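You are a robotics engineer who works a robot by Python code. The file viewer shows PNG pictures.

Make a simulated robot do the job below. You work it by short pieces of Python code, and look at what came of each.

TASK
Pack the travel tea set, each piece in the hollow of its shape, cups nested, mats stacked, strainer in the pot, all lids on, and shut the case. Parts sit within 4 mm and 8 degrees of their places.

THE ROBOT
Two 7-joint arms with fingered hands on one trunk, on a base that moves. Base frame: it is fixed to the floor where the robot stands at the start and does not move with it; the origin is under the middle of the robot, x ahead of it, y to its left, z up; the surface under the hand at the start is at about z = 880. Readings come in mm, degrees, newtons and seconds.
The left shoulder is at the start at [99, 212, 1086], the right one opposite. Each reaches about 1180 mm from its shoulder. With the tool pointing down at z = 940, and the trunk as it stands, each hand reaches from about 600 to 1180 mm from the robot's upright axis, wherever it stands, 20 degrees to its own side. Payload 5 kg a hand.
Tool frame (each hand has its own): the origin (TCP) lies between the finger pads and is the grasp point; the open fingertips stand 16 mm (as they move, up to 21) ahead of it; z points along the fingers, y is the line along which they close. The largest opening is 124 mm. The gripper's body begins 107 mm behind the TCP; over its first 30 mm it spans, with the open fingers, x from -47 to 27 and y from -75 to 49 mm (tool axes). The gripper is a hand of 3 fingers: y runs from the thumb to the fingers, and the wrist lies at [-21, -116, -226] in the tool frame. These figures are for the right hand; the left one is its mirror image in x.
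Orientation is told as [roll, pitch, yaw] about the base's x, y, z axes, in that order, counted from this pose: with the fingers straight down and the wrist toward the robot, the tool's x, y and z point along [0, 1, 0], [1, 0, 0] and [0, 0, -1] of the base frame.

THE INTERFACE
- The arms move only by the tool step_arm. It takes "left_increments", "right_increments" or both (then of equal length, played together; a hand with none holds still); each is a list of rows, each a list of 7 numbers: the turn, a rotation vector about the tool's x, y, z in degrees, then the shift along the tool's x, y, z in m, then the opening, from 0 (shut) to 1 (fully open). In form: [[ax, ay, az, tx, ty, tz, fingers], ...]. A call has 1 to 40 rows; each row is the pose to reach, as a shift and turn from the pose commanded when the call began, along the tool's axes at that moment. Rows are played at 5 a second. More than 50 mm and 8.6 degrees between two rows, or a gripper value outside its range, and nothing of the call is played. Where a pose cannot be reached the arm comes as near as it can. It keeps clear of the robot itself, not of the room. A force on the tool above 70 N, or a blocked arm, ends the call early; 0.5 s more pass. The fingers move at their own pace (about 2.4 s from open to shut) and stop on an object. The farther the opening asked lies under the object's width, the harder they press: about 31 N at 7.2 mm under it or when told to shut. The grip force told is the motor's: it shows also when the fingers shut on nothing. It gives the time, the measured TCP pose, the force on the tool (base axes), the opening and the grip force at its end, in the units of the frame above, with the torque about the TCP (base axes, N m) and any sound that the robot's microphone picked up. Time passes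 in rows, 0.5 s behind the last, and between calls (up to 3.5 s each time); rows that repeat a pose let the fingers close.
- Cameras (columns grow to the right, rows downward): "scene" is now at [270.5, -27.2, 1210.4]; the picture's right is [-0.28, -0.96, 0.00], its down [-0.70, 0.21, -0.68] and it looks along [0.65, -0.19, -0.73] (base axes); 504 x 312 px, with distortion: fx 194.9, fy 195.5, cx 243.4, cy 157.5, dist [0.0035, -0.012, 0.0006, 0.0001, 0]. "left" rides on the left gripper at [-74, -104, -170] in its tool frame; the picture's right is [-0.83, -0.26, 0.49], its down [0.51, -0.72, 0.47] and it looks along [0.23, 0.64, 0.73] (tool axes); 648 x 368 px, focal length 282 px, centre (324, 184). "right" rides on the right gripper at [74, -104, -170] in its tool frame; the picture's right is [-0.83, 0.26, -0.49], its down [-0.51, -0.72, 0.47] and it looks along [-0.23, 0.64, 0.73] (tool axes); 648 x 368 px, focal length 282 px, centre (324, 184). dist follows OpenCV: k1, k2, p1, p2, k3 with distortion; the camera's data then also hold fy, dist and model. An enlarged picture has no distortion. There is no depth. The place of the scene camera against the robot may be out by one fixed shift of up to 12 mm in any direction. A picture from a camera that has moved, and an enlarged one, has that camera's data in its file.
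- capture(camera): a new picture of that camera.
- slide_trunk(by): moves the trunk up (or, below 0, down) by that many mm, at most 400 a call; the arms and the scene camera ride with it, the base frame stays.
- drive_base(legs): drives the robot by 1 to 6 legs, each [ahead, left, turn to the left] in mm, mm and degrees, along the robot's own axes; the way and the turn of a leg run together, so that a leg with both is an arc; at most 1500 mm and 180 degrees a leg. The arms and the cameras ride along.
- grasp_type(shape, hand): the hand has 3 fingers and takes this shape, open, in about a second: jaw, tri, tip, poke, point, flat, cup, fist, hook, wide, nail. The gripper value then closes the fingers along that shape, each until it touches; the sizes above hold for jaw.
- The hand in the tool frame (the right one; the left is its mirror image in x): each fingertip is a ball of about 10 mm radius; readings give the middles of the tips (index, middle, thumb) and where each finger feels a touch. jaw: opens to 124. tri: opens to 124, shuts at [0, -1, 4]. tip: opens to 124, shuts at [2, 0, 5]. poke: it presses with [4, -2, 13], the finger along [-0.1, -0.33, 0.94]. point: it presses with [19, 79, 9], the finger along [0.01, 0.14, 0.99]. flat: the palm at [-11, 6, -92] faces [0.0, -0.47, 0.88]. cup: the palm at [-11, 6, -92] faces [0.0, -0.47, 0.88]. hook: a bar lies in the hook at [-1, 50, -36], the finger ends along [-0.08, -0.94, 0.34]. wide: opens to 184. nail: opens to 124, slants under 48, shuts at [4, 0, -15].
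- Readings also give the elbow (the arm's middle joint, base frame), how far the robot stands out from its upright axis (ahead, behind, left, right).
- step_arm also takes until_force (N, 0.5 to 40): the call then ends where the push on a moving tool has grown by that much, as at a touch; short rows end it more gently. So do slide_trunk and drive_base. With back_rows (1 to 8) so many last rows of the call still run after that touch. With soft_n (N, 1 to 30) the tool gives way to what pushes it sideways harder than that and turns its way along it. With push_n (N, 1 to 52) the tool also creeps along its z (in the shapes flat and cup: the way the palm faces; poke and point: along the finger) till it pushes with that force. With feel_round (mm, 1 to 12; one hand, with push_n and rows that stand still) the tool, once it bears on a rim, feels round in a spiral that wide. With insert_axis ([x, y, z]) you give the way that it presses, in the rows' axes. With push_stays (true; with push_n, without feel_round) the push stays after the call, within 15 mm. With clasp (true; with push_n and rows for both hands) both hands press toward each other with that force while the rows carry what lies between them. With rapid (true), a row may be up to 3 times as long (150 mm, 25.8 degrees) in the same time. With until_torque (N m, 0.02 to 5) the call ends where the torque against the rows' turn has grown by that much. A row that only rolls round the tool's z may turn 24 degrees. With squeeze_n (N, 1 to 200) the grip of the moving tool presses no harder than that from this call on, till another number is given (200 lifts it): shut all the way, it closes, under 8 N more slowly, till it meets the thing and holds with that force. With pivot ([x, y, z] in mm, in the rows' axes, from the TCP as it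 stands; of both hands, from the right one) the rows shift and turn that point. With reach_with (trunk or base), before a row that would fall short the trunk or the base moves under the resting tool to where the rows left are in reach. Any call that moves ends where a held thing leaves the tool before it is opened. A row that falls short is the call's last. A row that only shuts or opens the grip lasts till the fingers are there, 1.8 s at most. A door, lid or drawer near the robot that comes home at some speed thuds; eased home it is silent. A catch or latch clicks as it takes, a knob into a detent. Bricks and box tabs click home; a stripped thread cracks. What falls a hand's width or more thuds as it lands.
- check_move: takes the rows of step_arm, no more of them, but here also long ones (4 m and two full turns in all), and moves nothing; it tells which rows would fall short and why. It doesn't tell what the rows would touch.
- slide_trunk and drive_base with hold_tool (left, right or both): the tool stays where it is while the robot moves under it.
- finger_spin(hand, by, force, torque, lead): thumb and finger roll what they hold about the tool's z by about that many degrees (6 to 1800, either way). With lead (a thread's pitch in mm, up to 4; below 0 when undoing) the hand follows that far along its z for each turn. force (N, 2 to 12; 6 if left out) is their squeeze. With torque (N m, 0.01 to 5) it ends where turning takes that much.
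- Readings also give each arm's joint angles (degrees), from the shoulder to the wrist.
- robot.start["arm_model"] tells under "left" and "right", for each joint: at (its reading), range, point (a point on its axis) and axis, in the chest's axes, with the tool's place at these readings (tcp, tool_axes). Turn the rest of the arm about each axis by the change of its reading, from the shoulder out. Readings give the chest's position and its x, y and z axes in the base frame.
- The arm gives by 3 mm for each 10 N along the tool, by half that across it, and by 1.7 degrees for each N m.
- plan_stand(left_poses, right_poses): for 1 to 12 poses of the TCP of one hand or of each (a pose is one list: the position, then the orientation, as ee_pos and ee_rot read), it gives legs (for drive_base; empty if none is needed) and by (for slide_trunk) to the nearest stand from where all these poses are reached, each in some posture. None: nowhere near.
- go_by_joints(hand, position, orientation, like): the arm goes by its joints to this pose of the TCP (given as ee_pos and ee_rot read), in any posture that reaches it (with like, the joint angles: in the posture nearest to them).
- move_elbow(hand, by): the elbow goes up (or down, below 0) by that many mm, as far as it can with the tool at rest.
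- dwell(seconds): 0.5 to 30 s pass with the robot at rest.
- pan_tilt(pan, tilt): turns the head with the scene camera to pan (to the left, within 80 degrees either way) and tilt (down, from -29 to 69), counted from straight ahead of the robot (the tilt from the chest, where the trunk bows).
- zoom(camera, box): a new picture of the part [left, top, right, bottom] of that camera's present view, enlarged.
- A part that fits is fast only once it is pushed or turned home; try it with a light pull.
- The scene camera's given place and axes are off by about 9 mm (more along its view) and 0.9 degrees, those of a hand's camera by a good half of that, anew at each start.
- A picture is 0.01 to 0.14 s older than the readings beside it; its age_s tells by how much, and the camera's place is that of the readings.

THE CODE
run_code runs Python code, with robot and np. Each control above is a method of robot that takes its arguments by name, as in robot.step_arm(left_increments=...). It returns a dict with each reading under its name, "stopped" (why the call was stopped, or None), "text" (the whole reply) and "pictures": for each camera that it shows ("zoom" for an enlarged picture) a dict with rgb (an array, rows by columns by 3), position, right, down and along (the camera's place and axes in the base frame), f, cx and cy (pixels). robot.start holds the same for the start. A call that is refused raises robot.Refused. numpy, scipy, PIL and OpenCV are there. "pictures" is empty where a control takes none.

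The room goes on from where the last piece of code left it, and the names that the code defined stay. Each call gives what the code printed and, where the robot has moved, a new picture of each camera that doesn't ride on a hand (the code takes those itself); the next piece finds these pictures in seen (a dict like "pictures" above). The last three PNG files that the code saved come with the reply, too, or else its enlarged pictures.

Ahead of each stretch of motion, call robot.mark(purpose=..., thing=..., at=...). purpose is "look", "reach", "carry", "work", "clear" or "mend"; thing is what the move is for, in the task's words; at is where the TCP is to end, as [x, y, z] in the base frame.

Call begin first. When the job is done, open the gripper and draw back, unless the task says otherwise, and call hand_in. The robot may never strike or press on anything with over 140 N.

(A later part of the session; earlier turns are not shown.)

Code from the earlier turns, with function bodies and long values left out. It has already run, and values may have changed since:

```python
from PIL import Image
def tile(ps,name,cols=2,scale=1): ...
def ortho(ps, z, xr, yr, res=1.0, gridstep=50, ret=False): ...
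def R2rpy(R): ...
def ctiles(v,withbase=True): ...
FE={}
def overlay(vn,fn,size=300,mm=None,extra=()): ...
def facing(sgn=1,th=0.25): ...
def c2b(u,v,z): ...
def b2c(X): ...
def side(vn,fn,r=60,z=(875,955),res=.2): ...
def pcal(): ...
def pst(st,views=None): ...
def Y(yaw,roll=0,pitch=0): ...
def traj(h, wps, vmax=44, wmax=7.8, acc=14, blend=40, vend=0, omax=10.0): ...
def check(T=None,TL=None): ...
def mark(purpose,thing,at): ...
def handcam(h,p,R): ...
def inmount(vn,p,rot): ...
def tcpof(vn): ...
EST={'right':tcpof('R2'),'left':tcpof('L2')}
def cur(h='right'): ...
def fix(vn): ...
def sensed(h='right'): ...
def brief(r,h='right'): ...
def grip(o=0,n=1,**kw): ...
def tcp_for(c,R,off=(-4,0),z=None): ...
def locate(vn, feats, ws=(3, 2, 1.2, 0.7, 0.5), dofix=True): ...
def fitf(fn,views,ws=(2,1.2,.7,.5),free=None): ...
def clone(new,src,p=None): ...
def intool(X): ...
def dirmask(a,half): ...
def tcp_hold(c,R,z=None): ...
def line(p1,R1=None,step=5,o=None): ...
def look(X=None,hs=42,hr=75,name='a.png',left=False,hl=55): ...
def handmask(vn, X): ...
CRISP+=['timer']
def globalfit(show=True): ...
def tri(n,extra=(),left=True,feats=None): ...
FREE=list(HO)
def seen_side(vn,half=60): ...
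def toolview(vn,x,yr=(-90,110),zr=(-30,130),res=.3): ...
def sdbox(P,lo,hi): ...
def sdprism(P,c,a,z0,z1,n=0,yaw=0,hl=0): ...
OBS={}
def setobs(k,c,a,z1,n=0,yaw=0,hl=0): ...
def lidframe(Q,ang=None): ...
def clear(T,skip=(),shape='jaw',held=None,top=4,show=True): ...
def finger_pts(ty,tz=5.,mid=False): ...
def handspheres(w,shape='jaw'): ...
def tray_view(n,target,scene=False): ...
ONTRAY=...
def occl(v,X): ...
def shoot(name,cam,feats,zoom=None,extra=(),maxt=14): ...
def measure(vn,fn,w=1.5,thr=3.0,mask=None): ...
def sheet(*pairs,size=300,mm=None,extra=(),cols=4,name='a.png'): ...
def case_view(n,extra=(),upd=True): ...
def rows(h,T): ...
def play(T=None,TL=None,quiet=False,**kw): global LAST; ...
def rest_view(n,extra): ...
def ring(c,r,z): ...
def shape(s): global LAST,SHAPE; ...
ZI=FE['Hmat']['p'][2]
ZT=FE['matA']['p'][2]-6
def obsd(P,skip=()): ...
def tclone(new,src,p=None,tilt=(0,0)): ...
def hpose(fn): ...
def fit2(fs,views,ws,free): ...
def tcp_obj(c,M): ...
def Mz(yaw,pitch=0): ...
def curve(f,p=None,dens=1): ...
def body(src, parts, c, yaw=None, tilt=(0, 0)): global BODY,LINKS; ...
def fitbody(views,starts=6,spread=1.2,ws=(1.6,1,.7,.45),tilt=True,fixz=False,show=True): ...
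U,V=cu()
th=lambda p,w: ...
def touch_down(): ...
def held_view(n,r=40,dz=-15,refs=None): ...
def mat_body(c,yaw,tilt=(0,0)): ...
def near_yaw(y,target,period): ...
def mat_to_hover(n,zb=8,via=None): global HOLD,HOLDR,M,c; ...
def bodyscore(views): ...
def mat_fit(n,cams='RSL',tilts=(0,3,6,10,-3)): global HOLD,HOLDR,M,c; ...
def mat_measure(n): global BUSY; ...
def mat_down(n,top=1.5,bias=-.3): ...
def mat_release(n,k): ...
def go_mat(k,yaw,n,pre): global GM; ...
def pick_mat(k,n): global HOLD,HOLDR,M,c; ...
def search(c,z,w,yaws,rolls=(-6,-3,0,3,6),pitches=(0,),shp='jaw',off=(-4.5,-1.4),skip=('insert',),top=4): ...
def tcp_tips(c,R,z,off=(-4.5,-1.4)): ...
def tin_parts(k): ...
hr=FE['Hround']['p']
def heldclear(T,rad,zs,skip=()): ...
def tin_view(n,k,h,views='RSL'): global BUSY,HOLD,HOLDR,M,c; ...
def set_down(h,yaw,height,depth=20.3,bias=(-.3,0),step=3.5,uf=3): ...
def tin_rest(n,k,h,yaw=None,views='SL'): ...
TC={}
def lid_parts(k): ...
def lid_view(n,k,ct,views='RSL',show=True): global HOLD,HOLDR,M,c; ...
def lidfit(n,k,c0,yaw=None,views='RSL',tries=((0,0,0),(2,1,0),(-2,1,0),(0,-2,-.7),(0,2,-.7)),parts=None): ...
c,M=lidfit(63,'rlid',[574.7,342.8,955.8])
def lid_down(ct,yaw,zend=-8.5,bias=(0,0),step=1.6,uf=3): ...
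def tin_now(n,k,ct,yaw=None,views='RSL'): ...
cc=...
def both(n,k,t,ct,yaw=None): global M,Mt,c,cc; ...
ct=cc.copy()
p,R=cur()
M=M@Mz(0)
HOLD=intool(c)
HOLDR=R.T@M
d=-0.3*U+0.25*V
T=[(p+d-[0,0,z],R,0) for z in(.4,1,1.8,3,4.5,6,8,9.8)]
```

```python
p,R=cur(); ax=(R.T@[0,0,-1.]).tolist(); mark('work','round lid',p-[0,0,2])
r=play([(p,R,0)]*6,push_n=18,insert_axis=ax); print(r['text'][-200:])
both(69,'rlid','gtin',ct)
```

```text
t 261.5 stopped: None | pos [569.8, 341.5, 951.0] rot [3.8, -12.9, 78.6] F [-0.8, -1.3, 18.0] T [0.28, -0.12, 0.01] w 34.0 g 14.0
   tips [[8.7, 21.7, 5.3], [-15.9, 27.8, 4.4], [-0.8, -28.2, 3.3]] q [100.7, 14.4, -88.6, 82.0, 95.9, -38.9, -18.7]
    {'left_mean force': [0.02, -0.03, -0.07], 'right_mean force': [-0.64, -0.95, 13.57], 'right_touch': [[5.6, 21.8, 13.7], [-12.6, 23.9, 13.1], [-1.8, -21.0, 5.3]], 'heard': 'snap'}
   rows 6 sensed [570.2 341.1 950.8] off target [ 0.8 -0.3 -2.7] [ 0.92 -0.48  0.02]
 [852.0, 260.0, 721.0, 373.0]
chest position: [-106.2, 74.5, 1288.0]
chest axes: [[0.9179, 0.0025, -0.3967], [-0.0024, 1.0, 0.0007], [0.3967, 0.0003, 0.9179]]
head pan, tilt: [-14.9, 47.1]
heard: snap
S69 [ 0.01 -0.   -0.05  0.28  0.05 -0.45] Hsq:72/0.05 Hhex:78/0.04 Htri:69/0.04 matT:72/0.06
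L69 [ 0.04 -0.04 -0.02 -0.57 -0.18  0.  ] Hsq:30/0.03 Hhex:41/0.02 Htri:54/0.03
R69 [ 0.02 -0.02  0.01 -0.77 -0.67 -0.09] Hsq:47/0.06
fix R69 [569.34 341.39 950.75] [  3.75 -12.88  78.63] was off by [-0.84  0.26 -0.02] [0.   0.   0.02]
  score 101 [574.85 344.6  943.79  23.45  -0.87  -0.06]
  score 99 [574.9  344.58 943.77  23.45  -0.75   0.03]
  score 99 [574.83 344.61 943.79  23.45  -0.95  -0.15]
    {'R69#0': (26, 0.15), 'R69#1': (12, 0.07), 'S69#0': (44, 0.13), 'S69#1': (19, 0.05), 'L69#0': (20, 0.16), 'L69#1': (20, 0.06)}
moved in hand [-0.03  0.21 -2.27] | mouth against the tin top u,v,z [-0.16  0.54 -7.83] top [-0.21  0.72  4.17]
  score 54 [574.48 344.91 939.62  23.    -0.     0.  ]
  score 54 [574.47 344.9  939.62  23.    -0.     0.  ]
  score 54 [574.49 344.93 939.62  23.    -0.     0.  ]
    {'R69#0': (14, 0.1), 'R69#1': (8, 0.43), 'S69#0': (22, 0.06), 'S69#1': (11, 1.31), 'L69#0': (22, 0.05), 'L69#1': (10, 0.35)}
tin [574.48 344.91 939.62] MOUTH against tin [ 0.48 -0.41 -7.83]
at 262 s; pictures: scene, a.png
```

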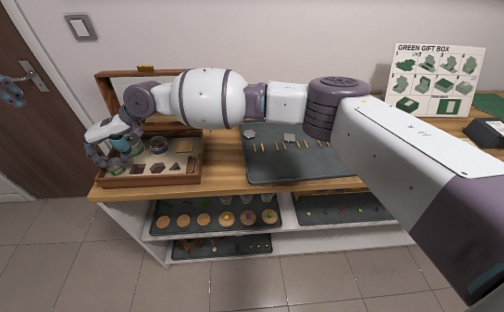

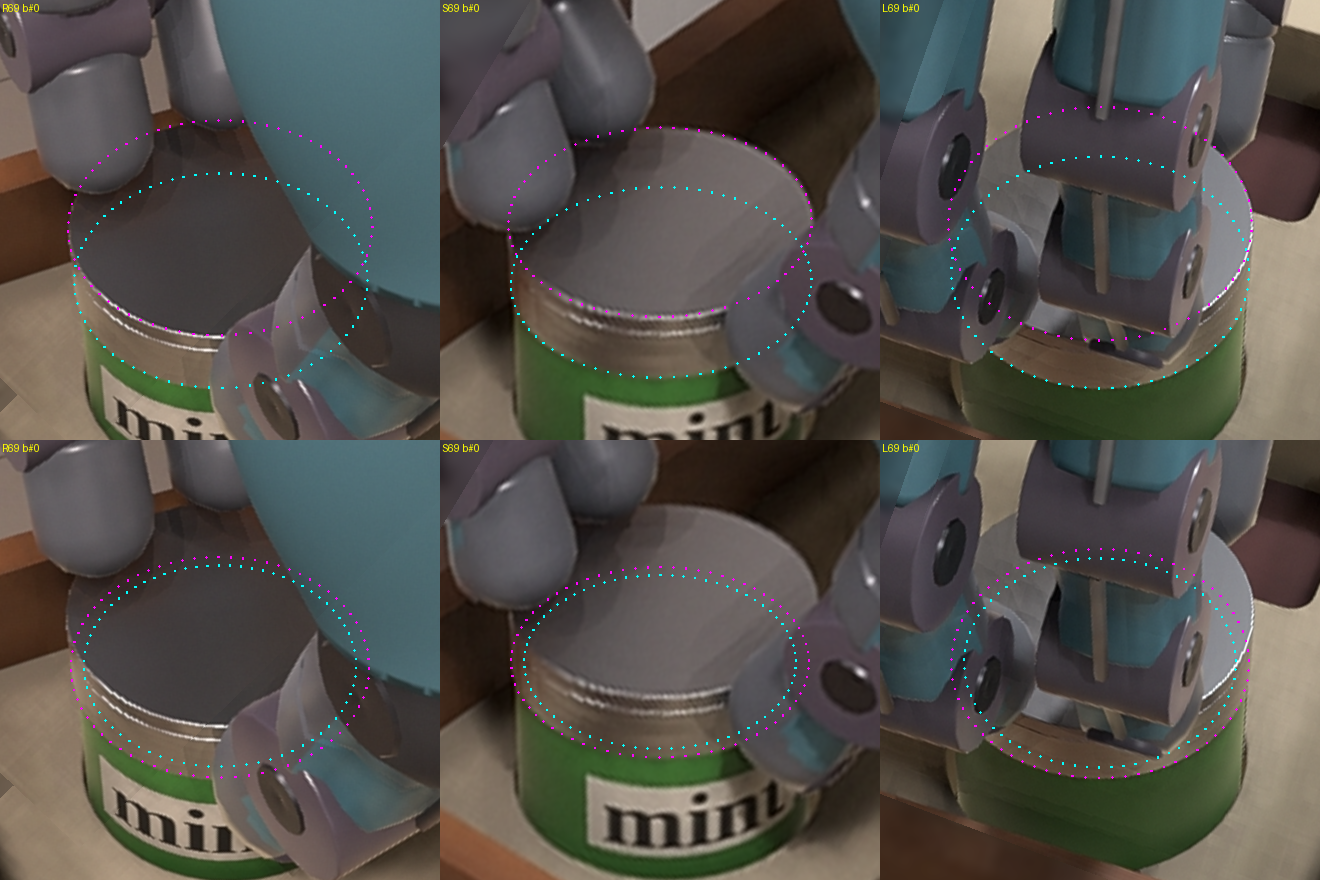

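```python
HOLD_L,HOLDR_L=intool(c).copy(),(cur()[1].T@M).copy()
p,R=cur(); mark('clear','round lid',p+[0,0,32])
play([(p+[0,0,3],R,0),(p+[0,0,5],R,44),(p+[0,0,7],R,52),(p+[0,0,13],R,56),(p+[0,0,24],R,58),(p+[0,0,38],R,58)])
p,R=sensed(); EST['right']=(p,R); setobs('gtinC',hr,23.5,943.8)
cy=FE['ytin']['p']; Ry=Y(cy[4],0,2); g=tcp_tips(cy,Ry,ZT+39.5,off=(-4,-1.2)); hov=g+[0,0,42]; GM=(g,Ry)
T=traj('right',[(p+[-6,-10,26],None,None),([530,40,1018],Y(52,0,-7),None),([hov[0]+14,hov[1]+40,1010],Ry,None),(hov,Ry,58)],blend=[20,60,32])
o=clear(T); check(T); assert o[0][1][0]>8
Rp=Y(-10.9,0,2); clear([(tcp_tips(FE['Hsq']['p'],Rp,887.6+39.5,off=(-4,-1.2)),Rp,45)])
mark('reach','square tin',g); play(T)
fs=tray_view(70,'ytin'); print(fs)
rest_view(70,ring(hr,25,944)+ring(hr,25,925))
body('rlid',lid_parts('rlid'),[hr[0],hr[1],943.8]); c,M=fitbody(['S70','L70'],starts=6,spread=.6,ws=(1.2,.8,.5)); print('lid top u,v,z',(b2c(c)-b2c(hr[:3])).round(2))
tile([overlay('R70','ytin',480,mm=60)]+[overlay(x,'b#0',480,mm=45,extra=BODY[1:]) for x in('S70','L70')],'a.png',3)
```

```text
t 263.2 stopped: None | pos [569.7, 340.8, 978.0] rot [4.0, -11.9, 78.6] F [-0.1, 0.0, -0.5] T [0.04, 0.0, -0.03] w 57.7 g 0.0
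   tips [[9.1, 38.6, 5.6], [-16.5, 39.4, 5.5], [-0.7, -39.9, 3.0]] q [102.5, 14.5, -87.5, 82.8, 96.0, -41.4, -16.9]
   rows 6 sensed [569.9 340.9 977.6] off target [  0.6  -0.5 -11.2] [-0.87  0.41 -0.02]
clear: [('ytin', (20.3, 26, [-20, 35, 15])), ('gtinC', (24.2, 0, [-5, -39, 17])), ('wallF', (45.4, 0, [5, -39, 17])), ('wallL', (46.8, 0, [-20, 35, 15]))]
27 rows: every row is in reach
right fingertips at the last pose, as now bent (base frame): [[420.0, -644.0, 968.0], [416.0, -669.0, 968.0], [341.0, -641.0, 973.0]]
clear: [('wallF', (3.0, 0, [2, -37, -3])), ('insert', (4.8, 0, [4, 31, 15])), ('potC', (9.8, 0, [11, 50, -39])), ('cups', (12.4, 0, [-18, 52, -5]))]
t 269.0 stopped: None | pos [381.1, -647.7, 974.5] rot [0.0, 2.1, -9.0] F [0.4, -0.3, 0.1] T [0.0, 0.01, -0.01] w 58.4 g 0.0
   tips [[9.1, 38.6, 5.6], [-16.5, 39.4, 5.5], [-0.7, -39.9, 3.0]] q [110.8, 103.5, -97.9, 102.4, 81.9, -45.6, 11.2]
   rows 27 sensed [ 381.4 -646.7  975.3] off target [ 1.9 -0.3  4.7] [0.05 0.12 0.27]
['ptin', 'ytin', 'timer']
S70 [-0.02  0.    0.01  0.03 -0.2  -0.2 ] Hsq:72/0.04 Hhex:78/0.04 Htri:69/0.06 matT:72/0.08
L70 [ 0.01 -0.01 -0.06 -0.48 -0.22 -0.13] Hsq:53/0.04 Hhex:78/0.02 Htri:69/0.04 matT:72/0.04
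  score 162 [575.02 344.84 943.85  23.45  -0.06  -0.69]
  score 161 [575.02 344.84 943.84  23.45  -0.06  -0.7 ]
  score 161 [575.01 344.83 943.83  23.45  -0.05  -0.76]
    {'S70#0': (72, 0.1), 'S70#1': (29, 0.2), 'L70#0': (72, 0.08), 'L70#1': (27, 0.02)}
lid top u,v,z [-0.57  0.74 36.52]
at 269 s; pictures: scene, a.png
```

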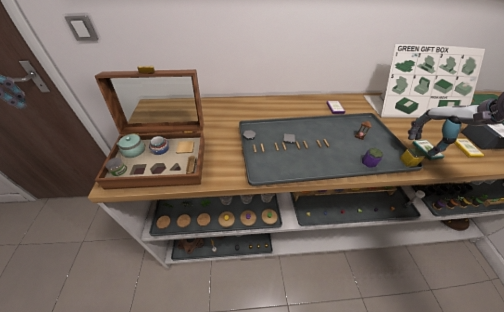

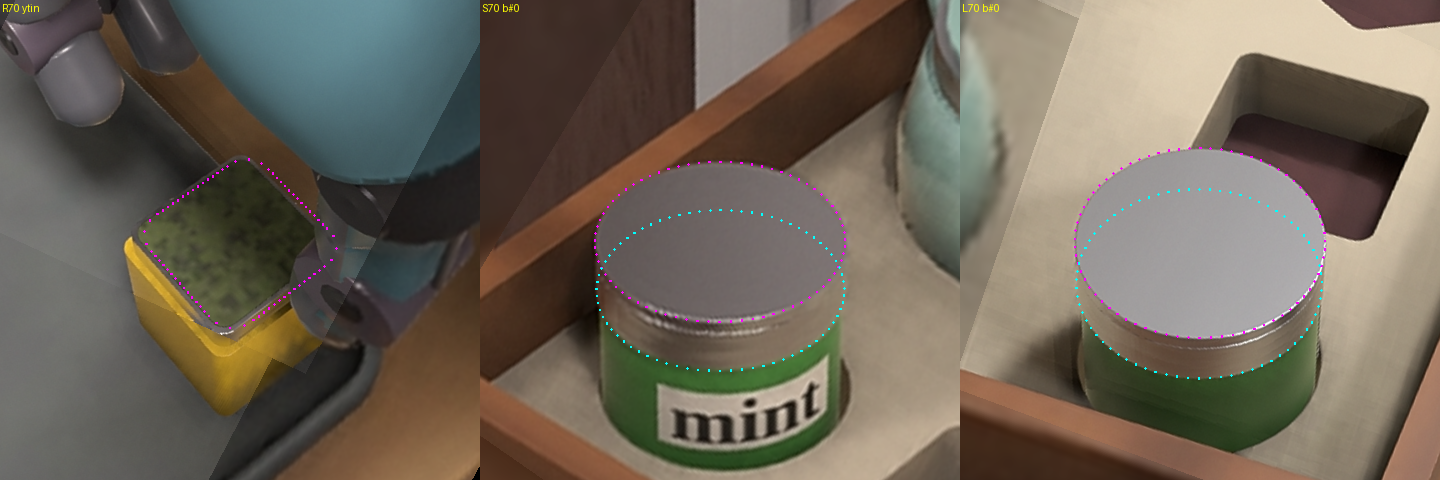

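```python
clone('rlidC','rlid',[575.02,344.84,943.85,23.45]); CRISP.append('rlidC'); FREE.append('rlidC')
v=shoot('R70b','right',['timer'],zoom=5,extra=ring(cy,26,ZT+50)+ring(cy,26,ZT+25)+ring(cy,26,ZT)); print(v['feats'])
if v['feats']: locate('R70b',v['feats'])
x,y=cy[:2]; clone('ytea','ytin',[x,y,938.2,18.,-9.2,2.5]); clone('ysh','ytin',[x,y,930.1,21.,-9.2,4]); clone('yb','ytin',[x,y,ZT,21.,-9.2,4])
for k in('ysh','yb'): FE[k]['mask']={'*':facing(1,.15)}
fitf('ytea',['R70b'],ws=(2.5,1.6,1,.6,.4),free=[0,1,3,4,5])
for k in('ysh','yb'): FE[k]['p'][[0,1,4]]=FE['ytea']['p'][[0,1,4]]; fitf(k,['R70b'],ws=(1.2,.8,.5),free=[3,5])
sheet(('R70b','ytea'),size=800,mm=45,cols=1,extra=['ysh','yb'])
```

```text
['timer']
R70b [-0.09  0.06  0.    0.97  1.62  0.46] timer:69/0.09
fix R70b [ 380.37 -648.09  975.11] [-0.01  2.18 -9.04] was off by [-1.01 -1.36 -0.17] [-0.04  0.06 -0.06]
ytea      [ 377.2 -650.   938.2   18.7   -9.1    4. ] [0.1 0.1 0.  0.1 0.4 0.6]
     {'R70b': (55, 0.03)}
ysh       [ 377.2 -650.   930.1   20.5   -9.1    3.9] [0.  0.  0.  0.1 0.  0.8]
     {'R70b': (26, 0.02)}
yb        [ 377.2 -650.   885.6   20.3   -9.1    4.1] [0.  0.  0.  0.1 0.  0.7]
     {'R70b': (34, 0.03)}
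at 269 s; pictures: a.png
```

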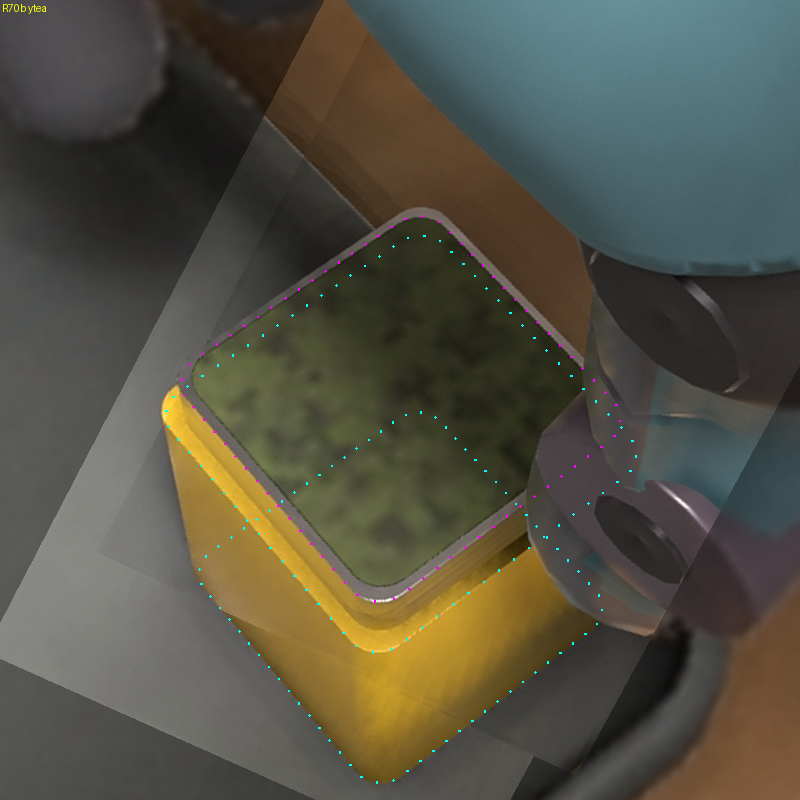

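```python
_body0=globals().get('_body0') or body
CR={'ytin':4.0,'ptin':4.5,'sqlid':4.4,'hexlid':4.8}
def body(src,parts,c,yaw=None,tilt=(0,0)):
    _body0(src,parts,c,yaw,tilt)
    if src in CR:
        for k in BODY: FE[k]['p'][5]=CR[src]
body('ytin',tin_parts('ytin'),[377.7,-650.5,938.1],-9.1); c,M=fitbody(['R70b'],starts=4,spread=.3,ws=(.6,.45,.35),tilt=False,fixz=True)
FE['ytin']['p'][:]=[c[0],c[1],938.1,19,FE['b#0']['p'][4],4]; cy=FE['ytin']['p']
Ry=Y(cy[4],0,2); g=tcp_tips(cy,Ry,ZT+39.5,off=(-4,-1.2))
T=traj('right',[(g+[0,0,18],Ry,56),(g,Ry,52)],blend=10,acc=9); clear(T); mark('reach','square tin',g); play(T)
r=grip(0,1,squeeze_n=14)
def grip_view(n,k,refs,fixz=True):
    global c,M,HOLD,HOLDR
    q=FE[k]['p']; v=shoot('R%d'%n,'right',refs,zoom=4,extra=ring(q,26,ZT+50)+ring(q,26,ZT+10))
    if v['feats']: locate('R%d'%n,v['feats'])
    body(k,tin_parts(k),q[:3],q[4]); c,M=fitbody(['R%d'%n],starts=8,spread=.8,ws=(1.2,.8,.5,.4),tilt=False,fixz=fixz); p,R=cur(); HOLD=intool(c); HOLDR=R.T@M; print('HOLD',HOLD.round(2))
    sheet(('R%d'%n,'b#0'),size=650,mm=55,cols=1,extra=BODY[1:])
grip_view(71,'ytin',['timer'])
```

```text
score 120 [ 377.75 -650.59  938.1    18.     -9.04    4.     -0.     -0.  ]
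  score 120 [ 377.74 -650.58  938.1    18.     -9.01    4.     -0.     -0.  ]
  score 120 [ 377.75 -650.58  938.1    18.     -9.02    4.     -0.     -0.  ]
    {'R70b#0': (57, 0.08), 'R70b#1': (25, 0.16), 'R70b#2': (24, 0.02), 'R70b#3': (33, 0.15)}
clear: [('ytin', (4.3, 4, [-2, -36, 4])), ('tray', (24.4, 4, [4, 35, 15])), ('timer', (88.6, 4, [11, 52, -39])), ('ptin', (96.3, 4, [8, 36, 5]))]
t 270.4 stopped: None | pos [379.0, -645.8, 927.4] rot [0.0, 2.1, -9.1] F [-0.2, 0.4, 0.1] T [0.01, -0.02, -0.02] w 52.6 g 0.0
   tips [[8.1, 35.3, 4.9], [-15.9, 35.1, 4.5], [-0.5, -36.6, 3.0]] q [108.9, 102.6, -101.6, 101.7, 80.0, -39.9, 13.0]
   rows 5 sensed [ 378.9 -646.2  928. ] off target [-0.7  0.6 -0.6] [ 0.02  0.04 -0.11]
t 271.5 stopped: None | pos [379.0, -645.8, 927.4] rot [0.0, 2.1, -9.0] F [-0.3, 0.0, -0.4] T [0.0, 0.02, 0.02] w 38.3 g 14.0
   tips [[8.9, 27.9, 4.3], [-16.0, 28.7, 5.5], [-0.8, -32.2, 4.4]] q [108.9, 102.6, -101.6, 101.7, 80.0, -39.9, 13.0]
    {'left_mean force': [0.19, 0.02, 0.22], 'right_mean force': [-0.14, 0.11, 0.32], 'right_touch': [[8.6, 18.9, 5.1], [-15.3, 18.9, 4.8], [-0.2, -22.6, 3.2]]}
   rows 1 sensed [ 378.9 -646.2  928. ] off target [-0.8  0.6 -0.5] [ 0.01  0.03 -0.06]
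R71 [ 0.   -0.03 -0.01 -0.7   0.02 -0.18] timer:69/0.02
fix R71 [ 378.68 -645.71  928.04] [ 0.03  2.   -9.12] was off by [-1.    1.14 -0.49] [ 0.03 -0.   -0.09]
  score 62 [ 377.32 -650.34  938.1    18.     -9.96    4.     -0.      0.  ]
  score 61 [ 377.24 -650.33  938.1    18.     -9.88    4.     -0.      0.  ]
  score 61 [ 377.4  -650.34  938.1    18.     -9.82    4.     -0.      0.  ]
    {'R71#0': (25, 0.04), 'R71#1': (20, 0.18), 'R71#2': (19, 0.09), 'R71#3': (17, 0.15)}
HOLD [ -4.79  -0.96 -10.04]
at 271 s; pictures: scene, a.png
```

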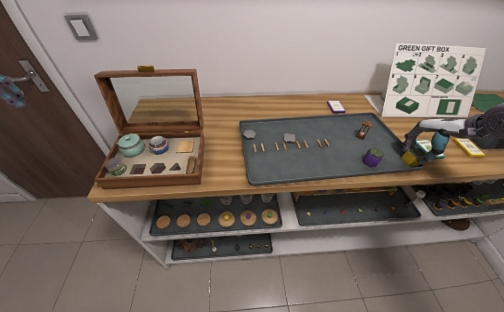

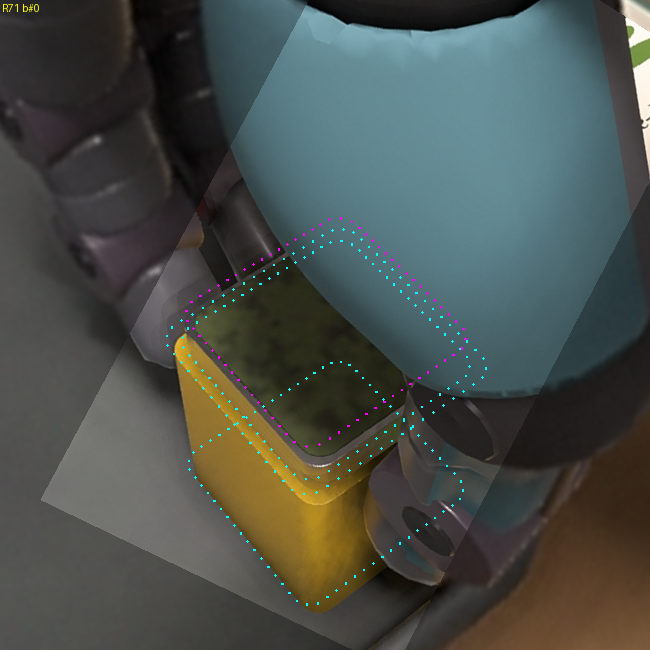

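```python
body('ytin',tin_parts('ytin'),[375.9,-650.1,938.1],-9.5); c,M=fitbody(['R71'],starts=8,spread=.6,ws=(1.,.7,.5,.4),tilt=True,fixz=True); p,R=cur(); HOLD=intool(c); HOLDR=R.T@M; print(HOLD.round(2))
Image.fromarray(overlay('R71','b#0',520,mm=50,extra=BODY[1:])).save('b.png')
ONTRAY.remove('ytin'); OBS.pop('ytin')
hs=FE['Hsq']['p']; hov,R1=tcp_obj([hs[0],hs[1],ZI+52.4+9],Mz(hs[4])); print(R2rpy(R1))
T=traj('right',[(p+[2,6,84],None,None),([520,40,1015],R1,None),([hov[0]-4,hov[1]-10,1008],R1,None),(hov,R1,None)],blend=[28,60,24],acc=11)
o=clear(T[1:],held=38); o2=heldclear(T[3:],27,(-52.4,-25,0)); check(T); assert o[0][1][0]>5 and o2[0][1][0]>5
mark('carry','square tin',hov-[0,0,29]); play(T)
tin_view(72,'ytin','Hsq')
```

```text
score 94 [ 375.13 -649.92  938.1    18.     -9.35    4.     -0.3    -0.26]
  score 94 [ 375.13 -649.92  938.1    18.     -9.35    4.     -0.3    -0.26]
  score 94 [ 375.13 -649.92  938.1    18.     -9.35    4.     -0.3    -0.26]
    {'R71#0': (38, 0.04), 'R71#1': (20, 0.11), 'R71#2': (21, 0.02), 'R71#3': (24, 0.02)}
[-4.71 -3.19 -9.96]
[  0.28527082   2.31001718 -10.64489482]
clear: [('potC', (16.8, 27, [11, 40, -7])), ('wallF', (23.2, 27, [5, -28, 17])), ('gtinC', (26.5, 27, [8, 29, 5])), ('cups3', (27.3, 27, [-18, 49, -5]))]
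held clear: [('insert', (9.0, 25)), ('gtinC', (12.3, 25)), ('wallF', (19.4, 23)), ('tray', (30.8, 25))]
29 rows: every row is in reach
right fingertips at the last pose, as now bent (base frame): [[597.0, 291.0, 951.0], [593.0, 266.0, 950.0], [537.0, 293.0, 954.0]]
t 277.8 stopped: None | pos [567.5, 289.2, 958.7] rot [0.3, 2.0, -10.7] F [0.2, 0.1, -0.4] T [0.07, 0.01, 0.02] w 36.3 g 13.9
   tips [[8.5, 27.7, 4.9], [-14.8, 27.3, 5.6], [-0.1, -29.6, 3.7]] q [107.5, 6.2, -94.0, 91.7, 49.1, -90.0, 98.4]
    {'right_touch': [[9.1, 20.0, 4.5], [-15.1, 19.8, 5.6], [0.5, -22.1, 3.7]]}
   rows 29 sensed [567.2 287.6 957.9] off target [-0.1  0.3 -0.8] [-0.02 -0.26 -0.12]
S72 [ 0.   -0.01 -0.03  0.38  0.04 -0.42] Hhex:78/0.08 Htri:69/0.07 matT:72/0.08 rlidC:38/0.08
L72 [ 0.03 -0.02 -0.03 -0.29 -0.22  0.11] Hhex:16/0.30 rlidC:72/0.05
R72 [ 0.02 -0.05  0.01 -1.37 -0.56  0.18] rlidC:71/0.04
fix R72 [567.54 288.24 956.81] [  0.37   2.09 -10.77] was off by [ 0.2   1.   -1.86] [ 0.05 -0.23 -0.12]
  score 259 [565.76 283.83 966.95  18.   -10.96   4.     0.36   0.34]
  score 172 [564.66 283.96 966.81  18.   -10.89   4.     0.27  -0.67]
  score 169 [565.07 283.99 966.96  18.   -10.31   4.     0.17  -0.79]
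    {'R72#0': (39, 0.07), 'R72#1': (22, 0.18), 'R72#2': (20, 0.05), 'R72#3': (25, 0.09), 'S72#0': (55, 0.48), 'S72#1': (25, 0.41), 'S72#2': (24, 0.2), 'S72#3': (35, 0.07), 'L72#0': (72, 0.04), 'L72#1': (28, 0.11), 'L72#2': (25, 0.09), 'L72#3': (6, 0.12)}
top moved in hand [ 0.11  1.9  -0.17] | bottom offset u,v,z [1.49 1.39 7.23] top [ 1.86  1.13 59.63]
at 278 s; pictures: scene, b.png, a.png
```

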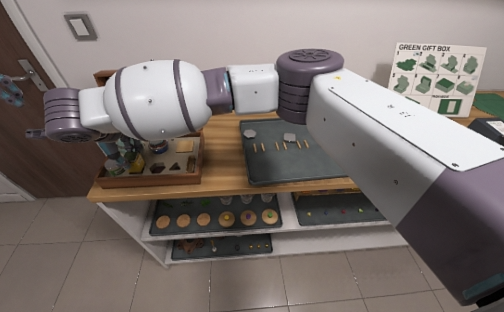

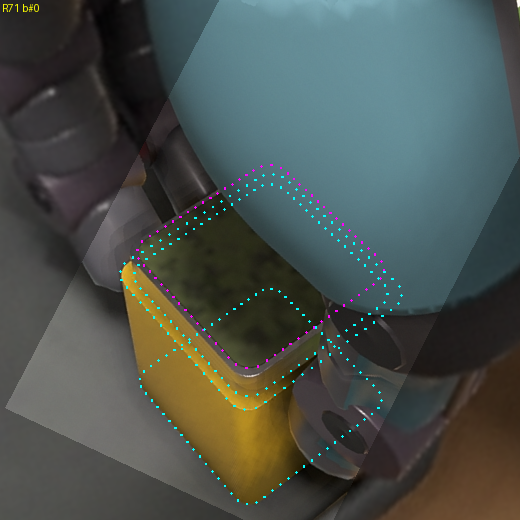

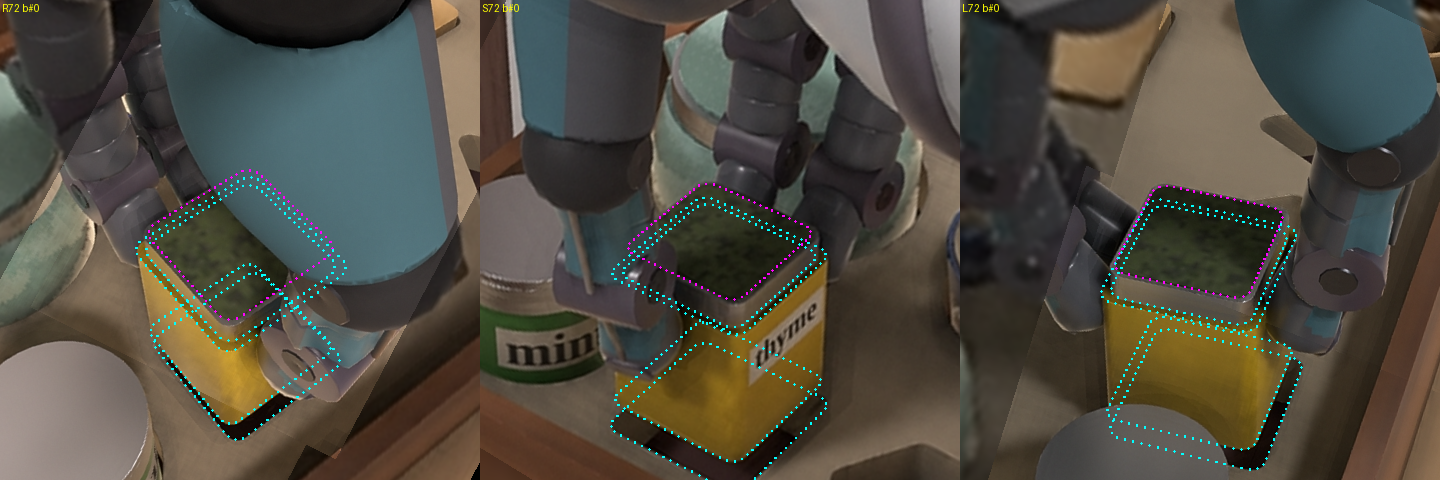

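```python
HOLD=intool(c); HOLDR=cur()[1].T@M
r=set_down('Hsq',hs[4],52.4,bias=(0,0))
look(hs[:3]+[0,0,15],hs=45,hr=75,left=True)
```

```text
t 279.2 stopped: stopped in row 5 (right hand): the force on the tool changed by as much as was asked; the commanded pose now lies on the row's line, as far along as the tool got | pos [565.3, 286.8, 949.2] rot [-0.2, 1.6, -10.8] F [-1.0, 1.1, -0.9] T [-0.01, 0.0, 0.01] w 35.9 g 13.8
   tips [[8.5, 27.7, 4.9], [-14.8, 27.3, 5.6], [0.3, -30.5, 4.0]] q [107.4, 6.0, -95.0, 91.8, 48.6, -89.8, 98.9]
    {'right_touch': [[8.8, 20.7, 5.5], [-15.0, 19.9, 4.6], [0.0, -21.7, 2.9]], 'stopped in row 5 (right hand)': "the force on the tool changed by as much as was asked; the commanded pose now lies on the row's line, as far along as the tool got"}
   rows 9 sensed [565.6 286.3 948.6] off target [ 0.1 -1.1 19.3] [-0.3  -0.01 -0.09]
bottom over the floor 18.7
at 279 s; pictures: scene, a.png
```

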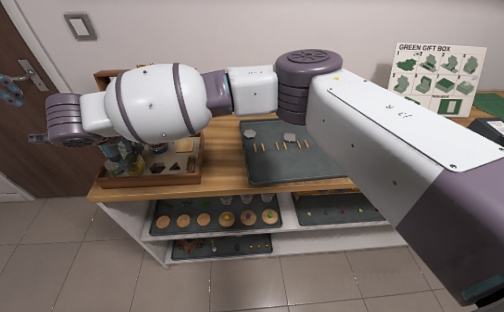

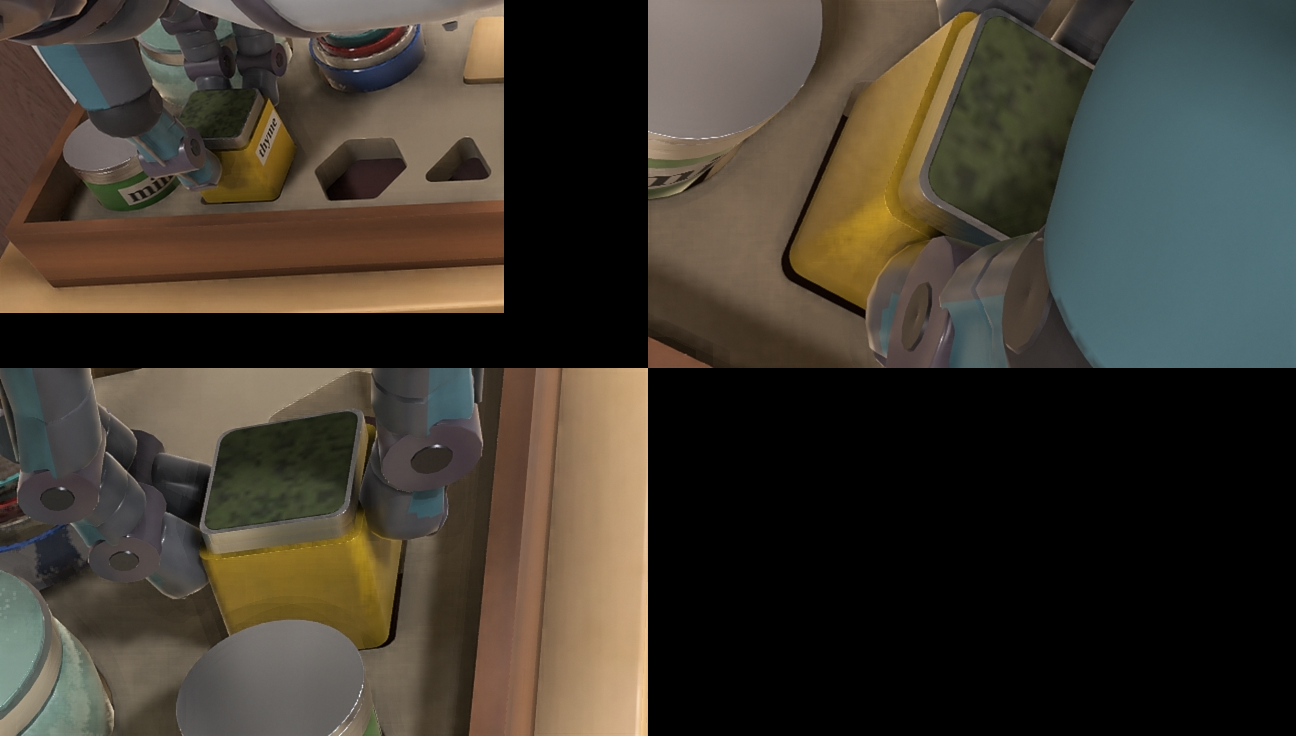

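```python
tin_view(73,'ytin','Hsq')
```

```text
S73 [ 0.01 -0.01 -0.03  0.34  0.04 -0.32] Hhex:78/0.08 Htri:69/0.07 matT:72/0.07 rlidC:38/0.08
L73 [ 0.01 -0.09 -0.04 -0.76 -0.12  0.42] Hhex:25/0.12 rlidC:72/0.06
R73 [ 0.03 -0.01  0.01 -0.43 -0.95  0.02] rlidC:72/0.03
fix R73 [566.67 286.86 948.49] [ -0.2    1.62 -10.78] was off by [ 1.02  0.54 -0.11] [ 0.02 -0.01  0.02]
  score 242 [564.15 283.04 958.72  18.   -11.78   4.    -0.37  -0.15]
  score 237 [564.19 282.98 958.68  18.   -11.72   4.    -0.37  -0.41]
  score 211 [564.43 282.91 958.65  18.   -11.82   4.    -0.4   -0.68]
    {'R73#0': (38, 0.14), 'R73#1': (22, 0.25), 'R73#2': (21, 0.03), 'R73#3': (25, 0.02), 'S73#0': (60, 0.45), 'S73#1': (26, 0.37), 'S73#2': (24, 0.17), 'S73#3': (35, 0.66), 'L73#0': (72, 0.05), 'L73#1': (31, 0.11), 'L73#2': (27, 0.14)}
top moved in hand [ 0.34 -0.75 -0.03] | bottom offset u,v,z [ 0.63 -0.27 -1.  ] top [ 0.43  0.04 51.4 ]
at 279 s; pictures: a.png
```

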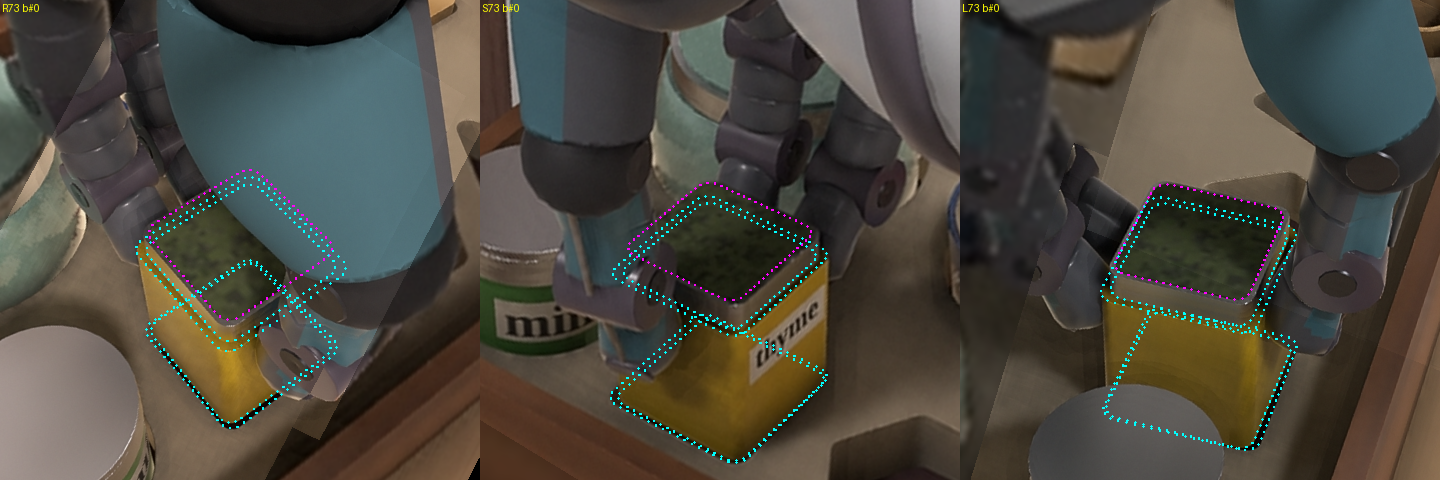

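```python
HOLD=intool(c); HOLDR=cur()[1].T@M
r=set_down('Hsq',hs[4],52.4,bias=(-.3,.4))
```

```text
t 281.0 stopped: None | pos [566.3, 287.3, 930.4] rot [0.4, 2.0, -9.7] F [0.7, 0.5, 0.3] T [-0.05, -0.02, -0.03] w 35.9 g 14.3
   tips [[8.5, 27.7, 4.9], [-14.8, 27.3, 5.6], [0.3, -30.5, 4.0]] q [105.9, 6.3, -95.4, 91.5, 47.3, -88.0, 98.4]
    {'right_touch': [[9.0, 20.6, 4.9], [-15.4, 20.1, 5.4], [1.1, -21.4, 3.0]]}
   rows 7 sensed [566.5 287.4 930.1] off target [ 0.6 -0.   0.9] [0.32 0.15 0.21]
bottom over the floor -0.6
at 281 s; pictures: scene
```

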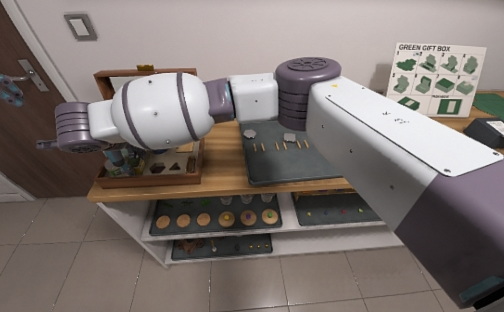

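```python
ortho(sorted(ctiles('S57'),key=lambda t:t['f'])+sorted(ctiles('R57'),key=lambda t:t['f']),893.1,(510,720),(-380,-70),res=.33,gridstep=20).save('a.png')
setobs('ytinC',hs,21.6,943.8,4,hs[4]); hx=FE['Hhex']['p']; ht=FE['Htri']['p']
print(HOLD_L.round(2))
def lidpose(c,yaw,pitch=-11):
    R=Y(yaw,0,pitch); return np.array(c)-R@[-4.3,1.8,8.0],R
for yaw in(-11,79,-101): print('sq lid',yaw,end=' '); clear([(*lidpose([hs[0],hs[1],943.8],yaw),46)],skip=('ytinC',))
print('hex tin'); search(hx,887.6+39.5,47,(-11,49,-71,109),pitches=(0,3),rolls=(0,),top=8)
setobs('ptinC',hx,23.1,943.8,6,hx[4])
for yaw in(-11,49,-71,109): print('hex lid',yaw,end=' '); clear([(*lidpose([hx[0],hx[1],943.8],yaw),50)],skip=('ptinC',))
print('timer'); search(ht,887.6+60,32,(-11,49,109,-71),pitches=(0,),rolls=(0,),top=8,off=(-3,0))
OBS.pop('ptinC')
```

```text
[-5.27  2.58  7.4 ]
sq lid -11 clear: [('wallF', (7.3, 0, [2, -33, 4])), ('insert', (19.4, 0, [-5, -32, 17])), ('potC', (22.0, 0, [11, 44, -7])), ('gtinC', (26.4, 0, [8, 33, 5]))]
sq lid 79 clear: [('gtinC', (4.8, 0, [-16, 33, 5])), ('insert', (19.4, 0, [-5, -32, 17])), ('wallF', (30.7, 0, [12, 32, 15])), ('potC', (38.6, 0, [-18, 52, -6]))]
sq lid -101 clear: [('gtinC', (-6.4, 0, [-2, -37, -3])), ('insert', (19.4, 0, [-5, -32, 17])), ('wallF', (31.8, 0, [-20, 28, 14])), ('tray', (41.1, 0, [-5, -32, 17]))]
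hex tin
   (2.9, -11, 0, 3, [('wallF', 2.9), ('cups', 4.2), ('cups2', 6.9)])
   (1.8, -11, 0, 0, [('wallF', 1.8), ('cups', 5.7), ('cups2', 7.3)])
   (-6.4, -71, 0, 3, [('ytinC', -6.4), ('wallF', 21.0), ('tray', 26.0)])
   (-8.7, -71, 0, 0, [('ytinC', -8.7), ('wallF', 19.2), ('tray', 26.3)])
   (-15.2, 49, 0, 0, [('ytinC', -15.2), ('wallF', 13.1), ('cups', 19.4)])
   (-15.6, 49, 0, 3, [('ytinC', -15.6), ('wallF', 15.0), ('cups', 18.7)])
   (-16.4, 109, 0, 3, [('ytinC', -16.4), ('wallF', 1.9), ('tray', 26.0)])
   (-16.6, 109, 0, 0, [('ytinC', -16.6), ('wallF', 3.4), ('tray', 26.3)])
hex lid -11 clear: [('wallF', (5.7, 0, [2, -35, 4])), ('insert', (18.9, 0, [-5, -35, 17])), ('ytinC', (22.1, 0, [8, 35, 5])), ('cups4', (26.1, 0, [-14, 54, -6]))]
hex lid 49 clear: [('ytinC', (3.5, 0, [8, 35, 5])), ('wallF', (16.7, 0, [2, -35, 4])), ('insert', (18.9, 0, [-5, -35, 17])), ('cups', (34.8, 0, [-20, 30, 14]))]
hex lid -71 clear: [('ytinC', (-5.4, 0, [2, -39, -3])), ('insert', (18.9, 0, [-5, -35, 17])), ('wallF', (23.6, 0, [-2, -39, -3])), ('cups', (39.9, 0, [12, 34, 15]))]
hex lid 109 clear: [('ytinC', (3.8, 0, [-16, 35, 5])), ('wallF', (18.7, 0, [12, 34, 15])), ('insert', (18.9, 0, [-5, -35, 17])), ('lid', (37.4, 0, [-21, -116, -226]))]
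timer
   (18.1, -11, 0, 0, [('wallF', 18.1), ('ptinC', 21.3), ('scoopC', 26.8)])
   (1.4, -71, 0, 0, [('ptinC', 1.4), ('scoopC', 20.4), ('wallR', 28.3)])
   (-4.2, 49, 0, 0, [('ptinC', -4.2), ('scoopC', 21.5), ('wallF', 25.6)])
   (-5.3, 109, 0, 0, [('ptinC', -5.3), ('scoopC', 19.5), ('wallF', 20.2)])
at 281 s; pictures: a.png
```

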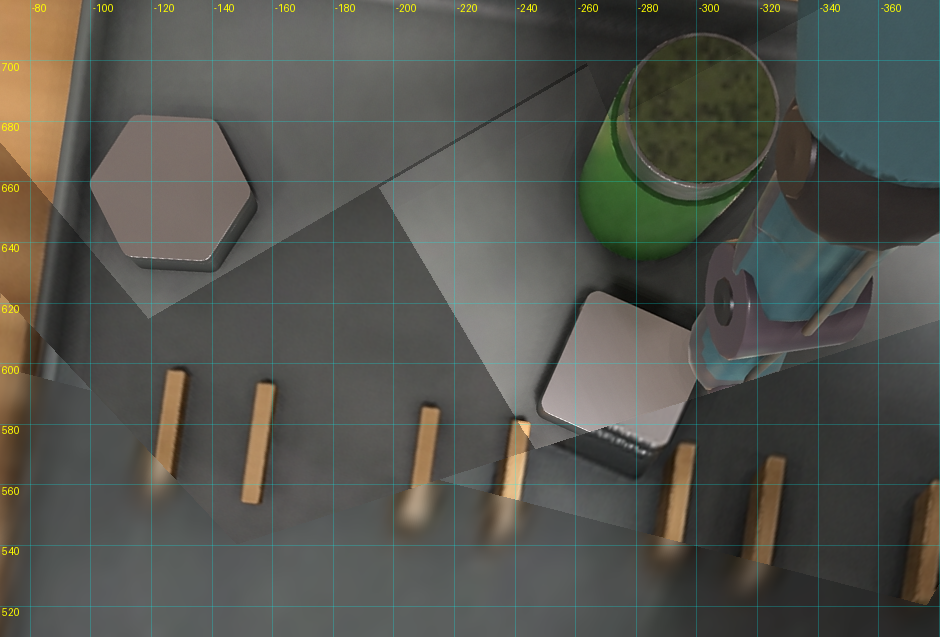

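```python
setobs('ytinC',hs,21,940,4,hs[4]); FREE.remove('Hsq'); BUSY=[]
p,R=cur(); mark('clear','square tin',p+[0,0,45])
play([(p,R,44),(p+[0,0,.5],R,45),(p+[0,0,4],R,46),(p+[0,0,12],R,47),(p+[0,0,26],R,49),(p+[0,0,45],R,52)],quiet=True)
cl=FE['sqlid']['p']; Rl=Y(cl[4],0,-1); g=tcp_for(cl,Rl,(-4,-1.),z=ZT+16.5); GM=(g,Rl)
p,R=cur(); T=traj('right',[(p+[-4,-10,32],None,None),([550,40,1012],Y(-16,0,0),53),([g[0]-2,g[1]+14,972],Rl,53),(g+[0,0,19],Rl,53)],blend=[20,60,35])
o=clear(T); check(T); assert o[0][1][0]>8; mark('reach','square lid',g); play(T)
fs=tray_view(74,'sqlid'); print(fs); locate('R74',[f for f in fs if f in CRISP])
rest_view(74,ring(hs,25,940)+ring(hs,25,920))
body('ytin',tin_parts('ytin')[:3],[hs[0],hs[1],939.8],hs[4]); TC['ytin']=fitbody(['S74','L74'],starts=6,spread=.6,ws=(1.,.7,.45),tilt=False); print('tin top',(b2c(TC['ytin'][0])-b2c(hs[:3])).round(2))
tile([overlay('R74','sqlid',480,mm=60)]+[overlay(x,'b#0',480,mm=45,extra=BODY[1:]) for x in('S74','L74')],'a.png',3)
```

```text
clear: [('sqlid', (12.4, 17, [5, -36, 17])), ('tray', (16.1, 17, [-5, -36, 17])), ('ytinC', (27.8, 0, [-12, 32, 14])), ('potC', (31.8, 0, [8, 36, 5]))]
18 rows: every row is in reach
right fingertips at the last pose, as now bent (base frame): [[633.0, -278.0, 918.0], [625.0, -301.0, 918.0], [564.0, -257.0, 918.0]]
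t 287.2 stopped: None | pos [597.0, -271.6, 921.7] rot [0.2, -0.9, -23.8] F [0.0, -0.2, -0.2] T [-0.02, 0.0, 0.0] w 51.9 g 0.0
   tips [[8.1, 35.5, 4.9], [-15.0, 35.7, 5.3], [-0.2, -37.8, 4.4]] q [104.8, 62.5, -95.6, 109.7, 43.2, -70.1, 82.9]
   rows 18 sensed [ 596.9 -271.5  921.4] off target [-1.1  0.6  0.4] [0.31 0.05 0.22]
['hexlid', 'sqlid']
R74 [ 0.    0.01  0.    0.   -0.07  0.5 ] hexlid:78/0.02 sqlid:40/0.05
fix R74 [ 597.18 -271.67  920.97] [  0.29  -0.8  -23.82] was off by [-0.82  0.38 -0.1 ] [0.34 0.07 0.21]
S74 [-0.02  0.    0.01  0.02 -0.26 -0.26] Hhex:78/0.04 Htri:69/0.07 matT:72/0.07 rlidC:72/0.17
L74 [-0.01 -0.02  0.03 -0.4  -0.26  0.47] Hhex:72/0.04 Htri:69/0.02 matT:72/0.02 rlidC:72/0.08
  score 160 [563.69 283.44 939.59  18.   -10.93   4.    -0.    -0.  ]
  score 158 [563.7  283.46 939.61  18.   -10.91   4.    -0.    -0.  ]
  score 158 [563.69 283.45 939.61  18.   -10.93   4.    -0.    -0.  ]
    {'S74#0': (71, 1.0), 'S74#1': (35, 0.08), 'S74#2': (21, 0.15), 'L74#0': (70, 0.08), 'L74#1': (35, 0.09), 'L74#2': (33, 0.06)}
tin top [-0.1   0.35 32.26]
at 287 s; pictures: scene, a.png
```

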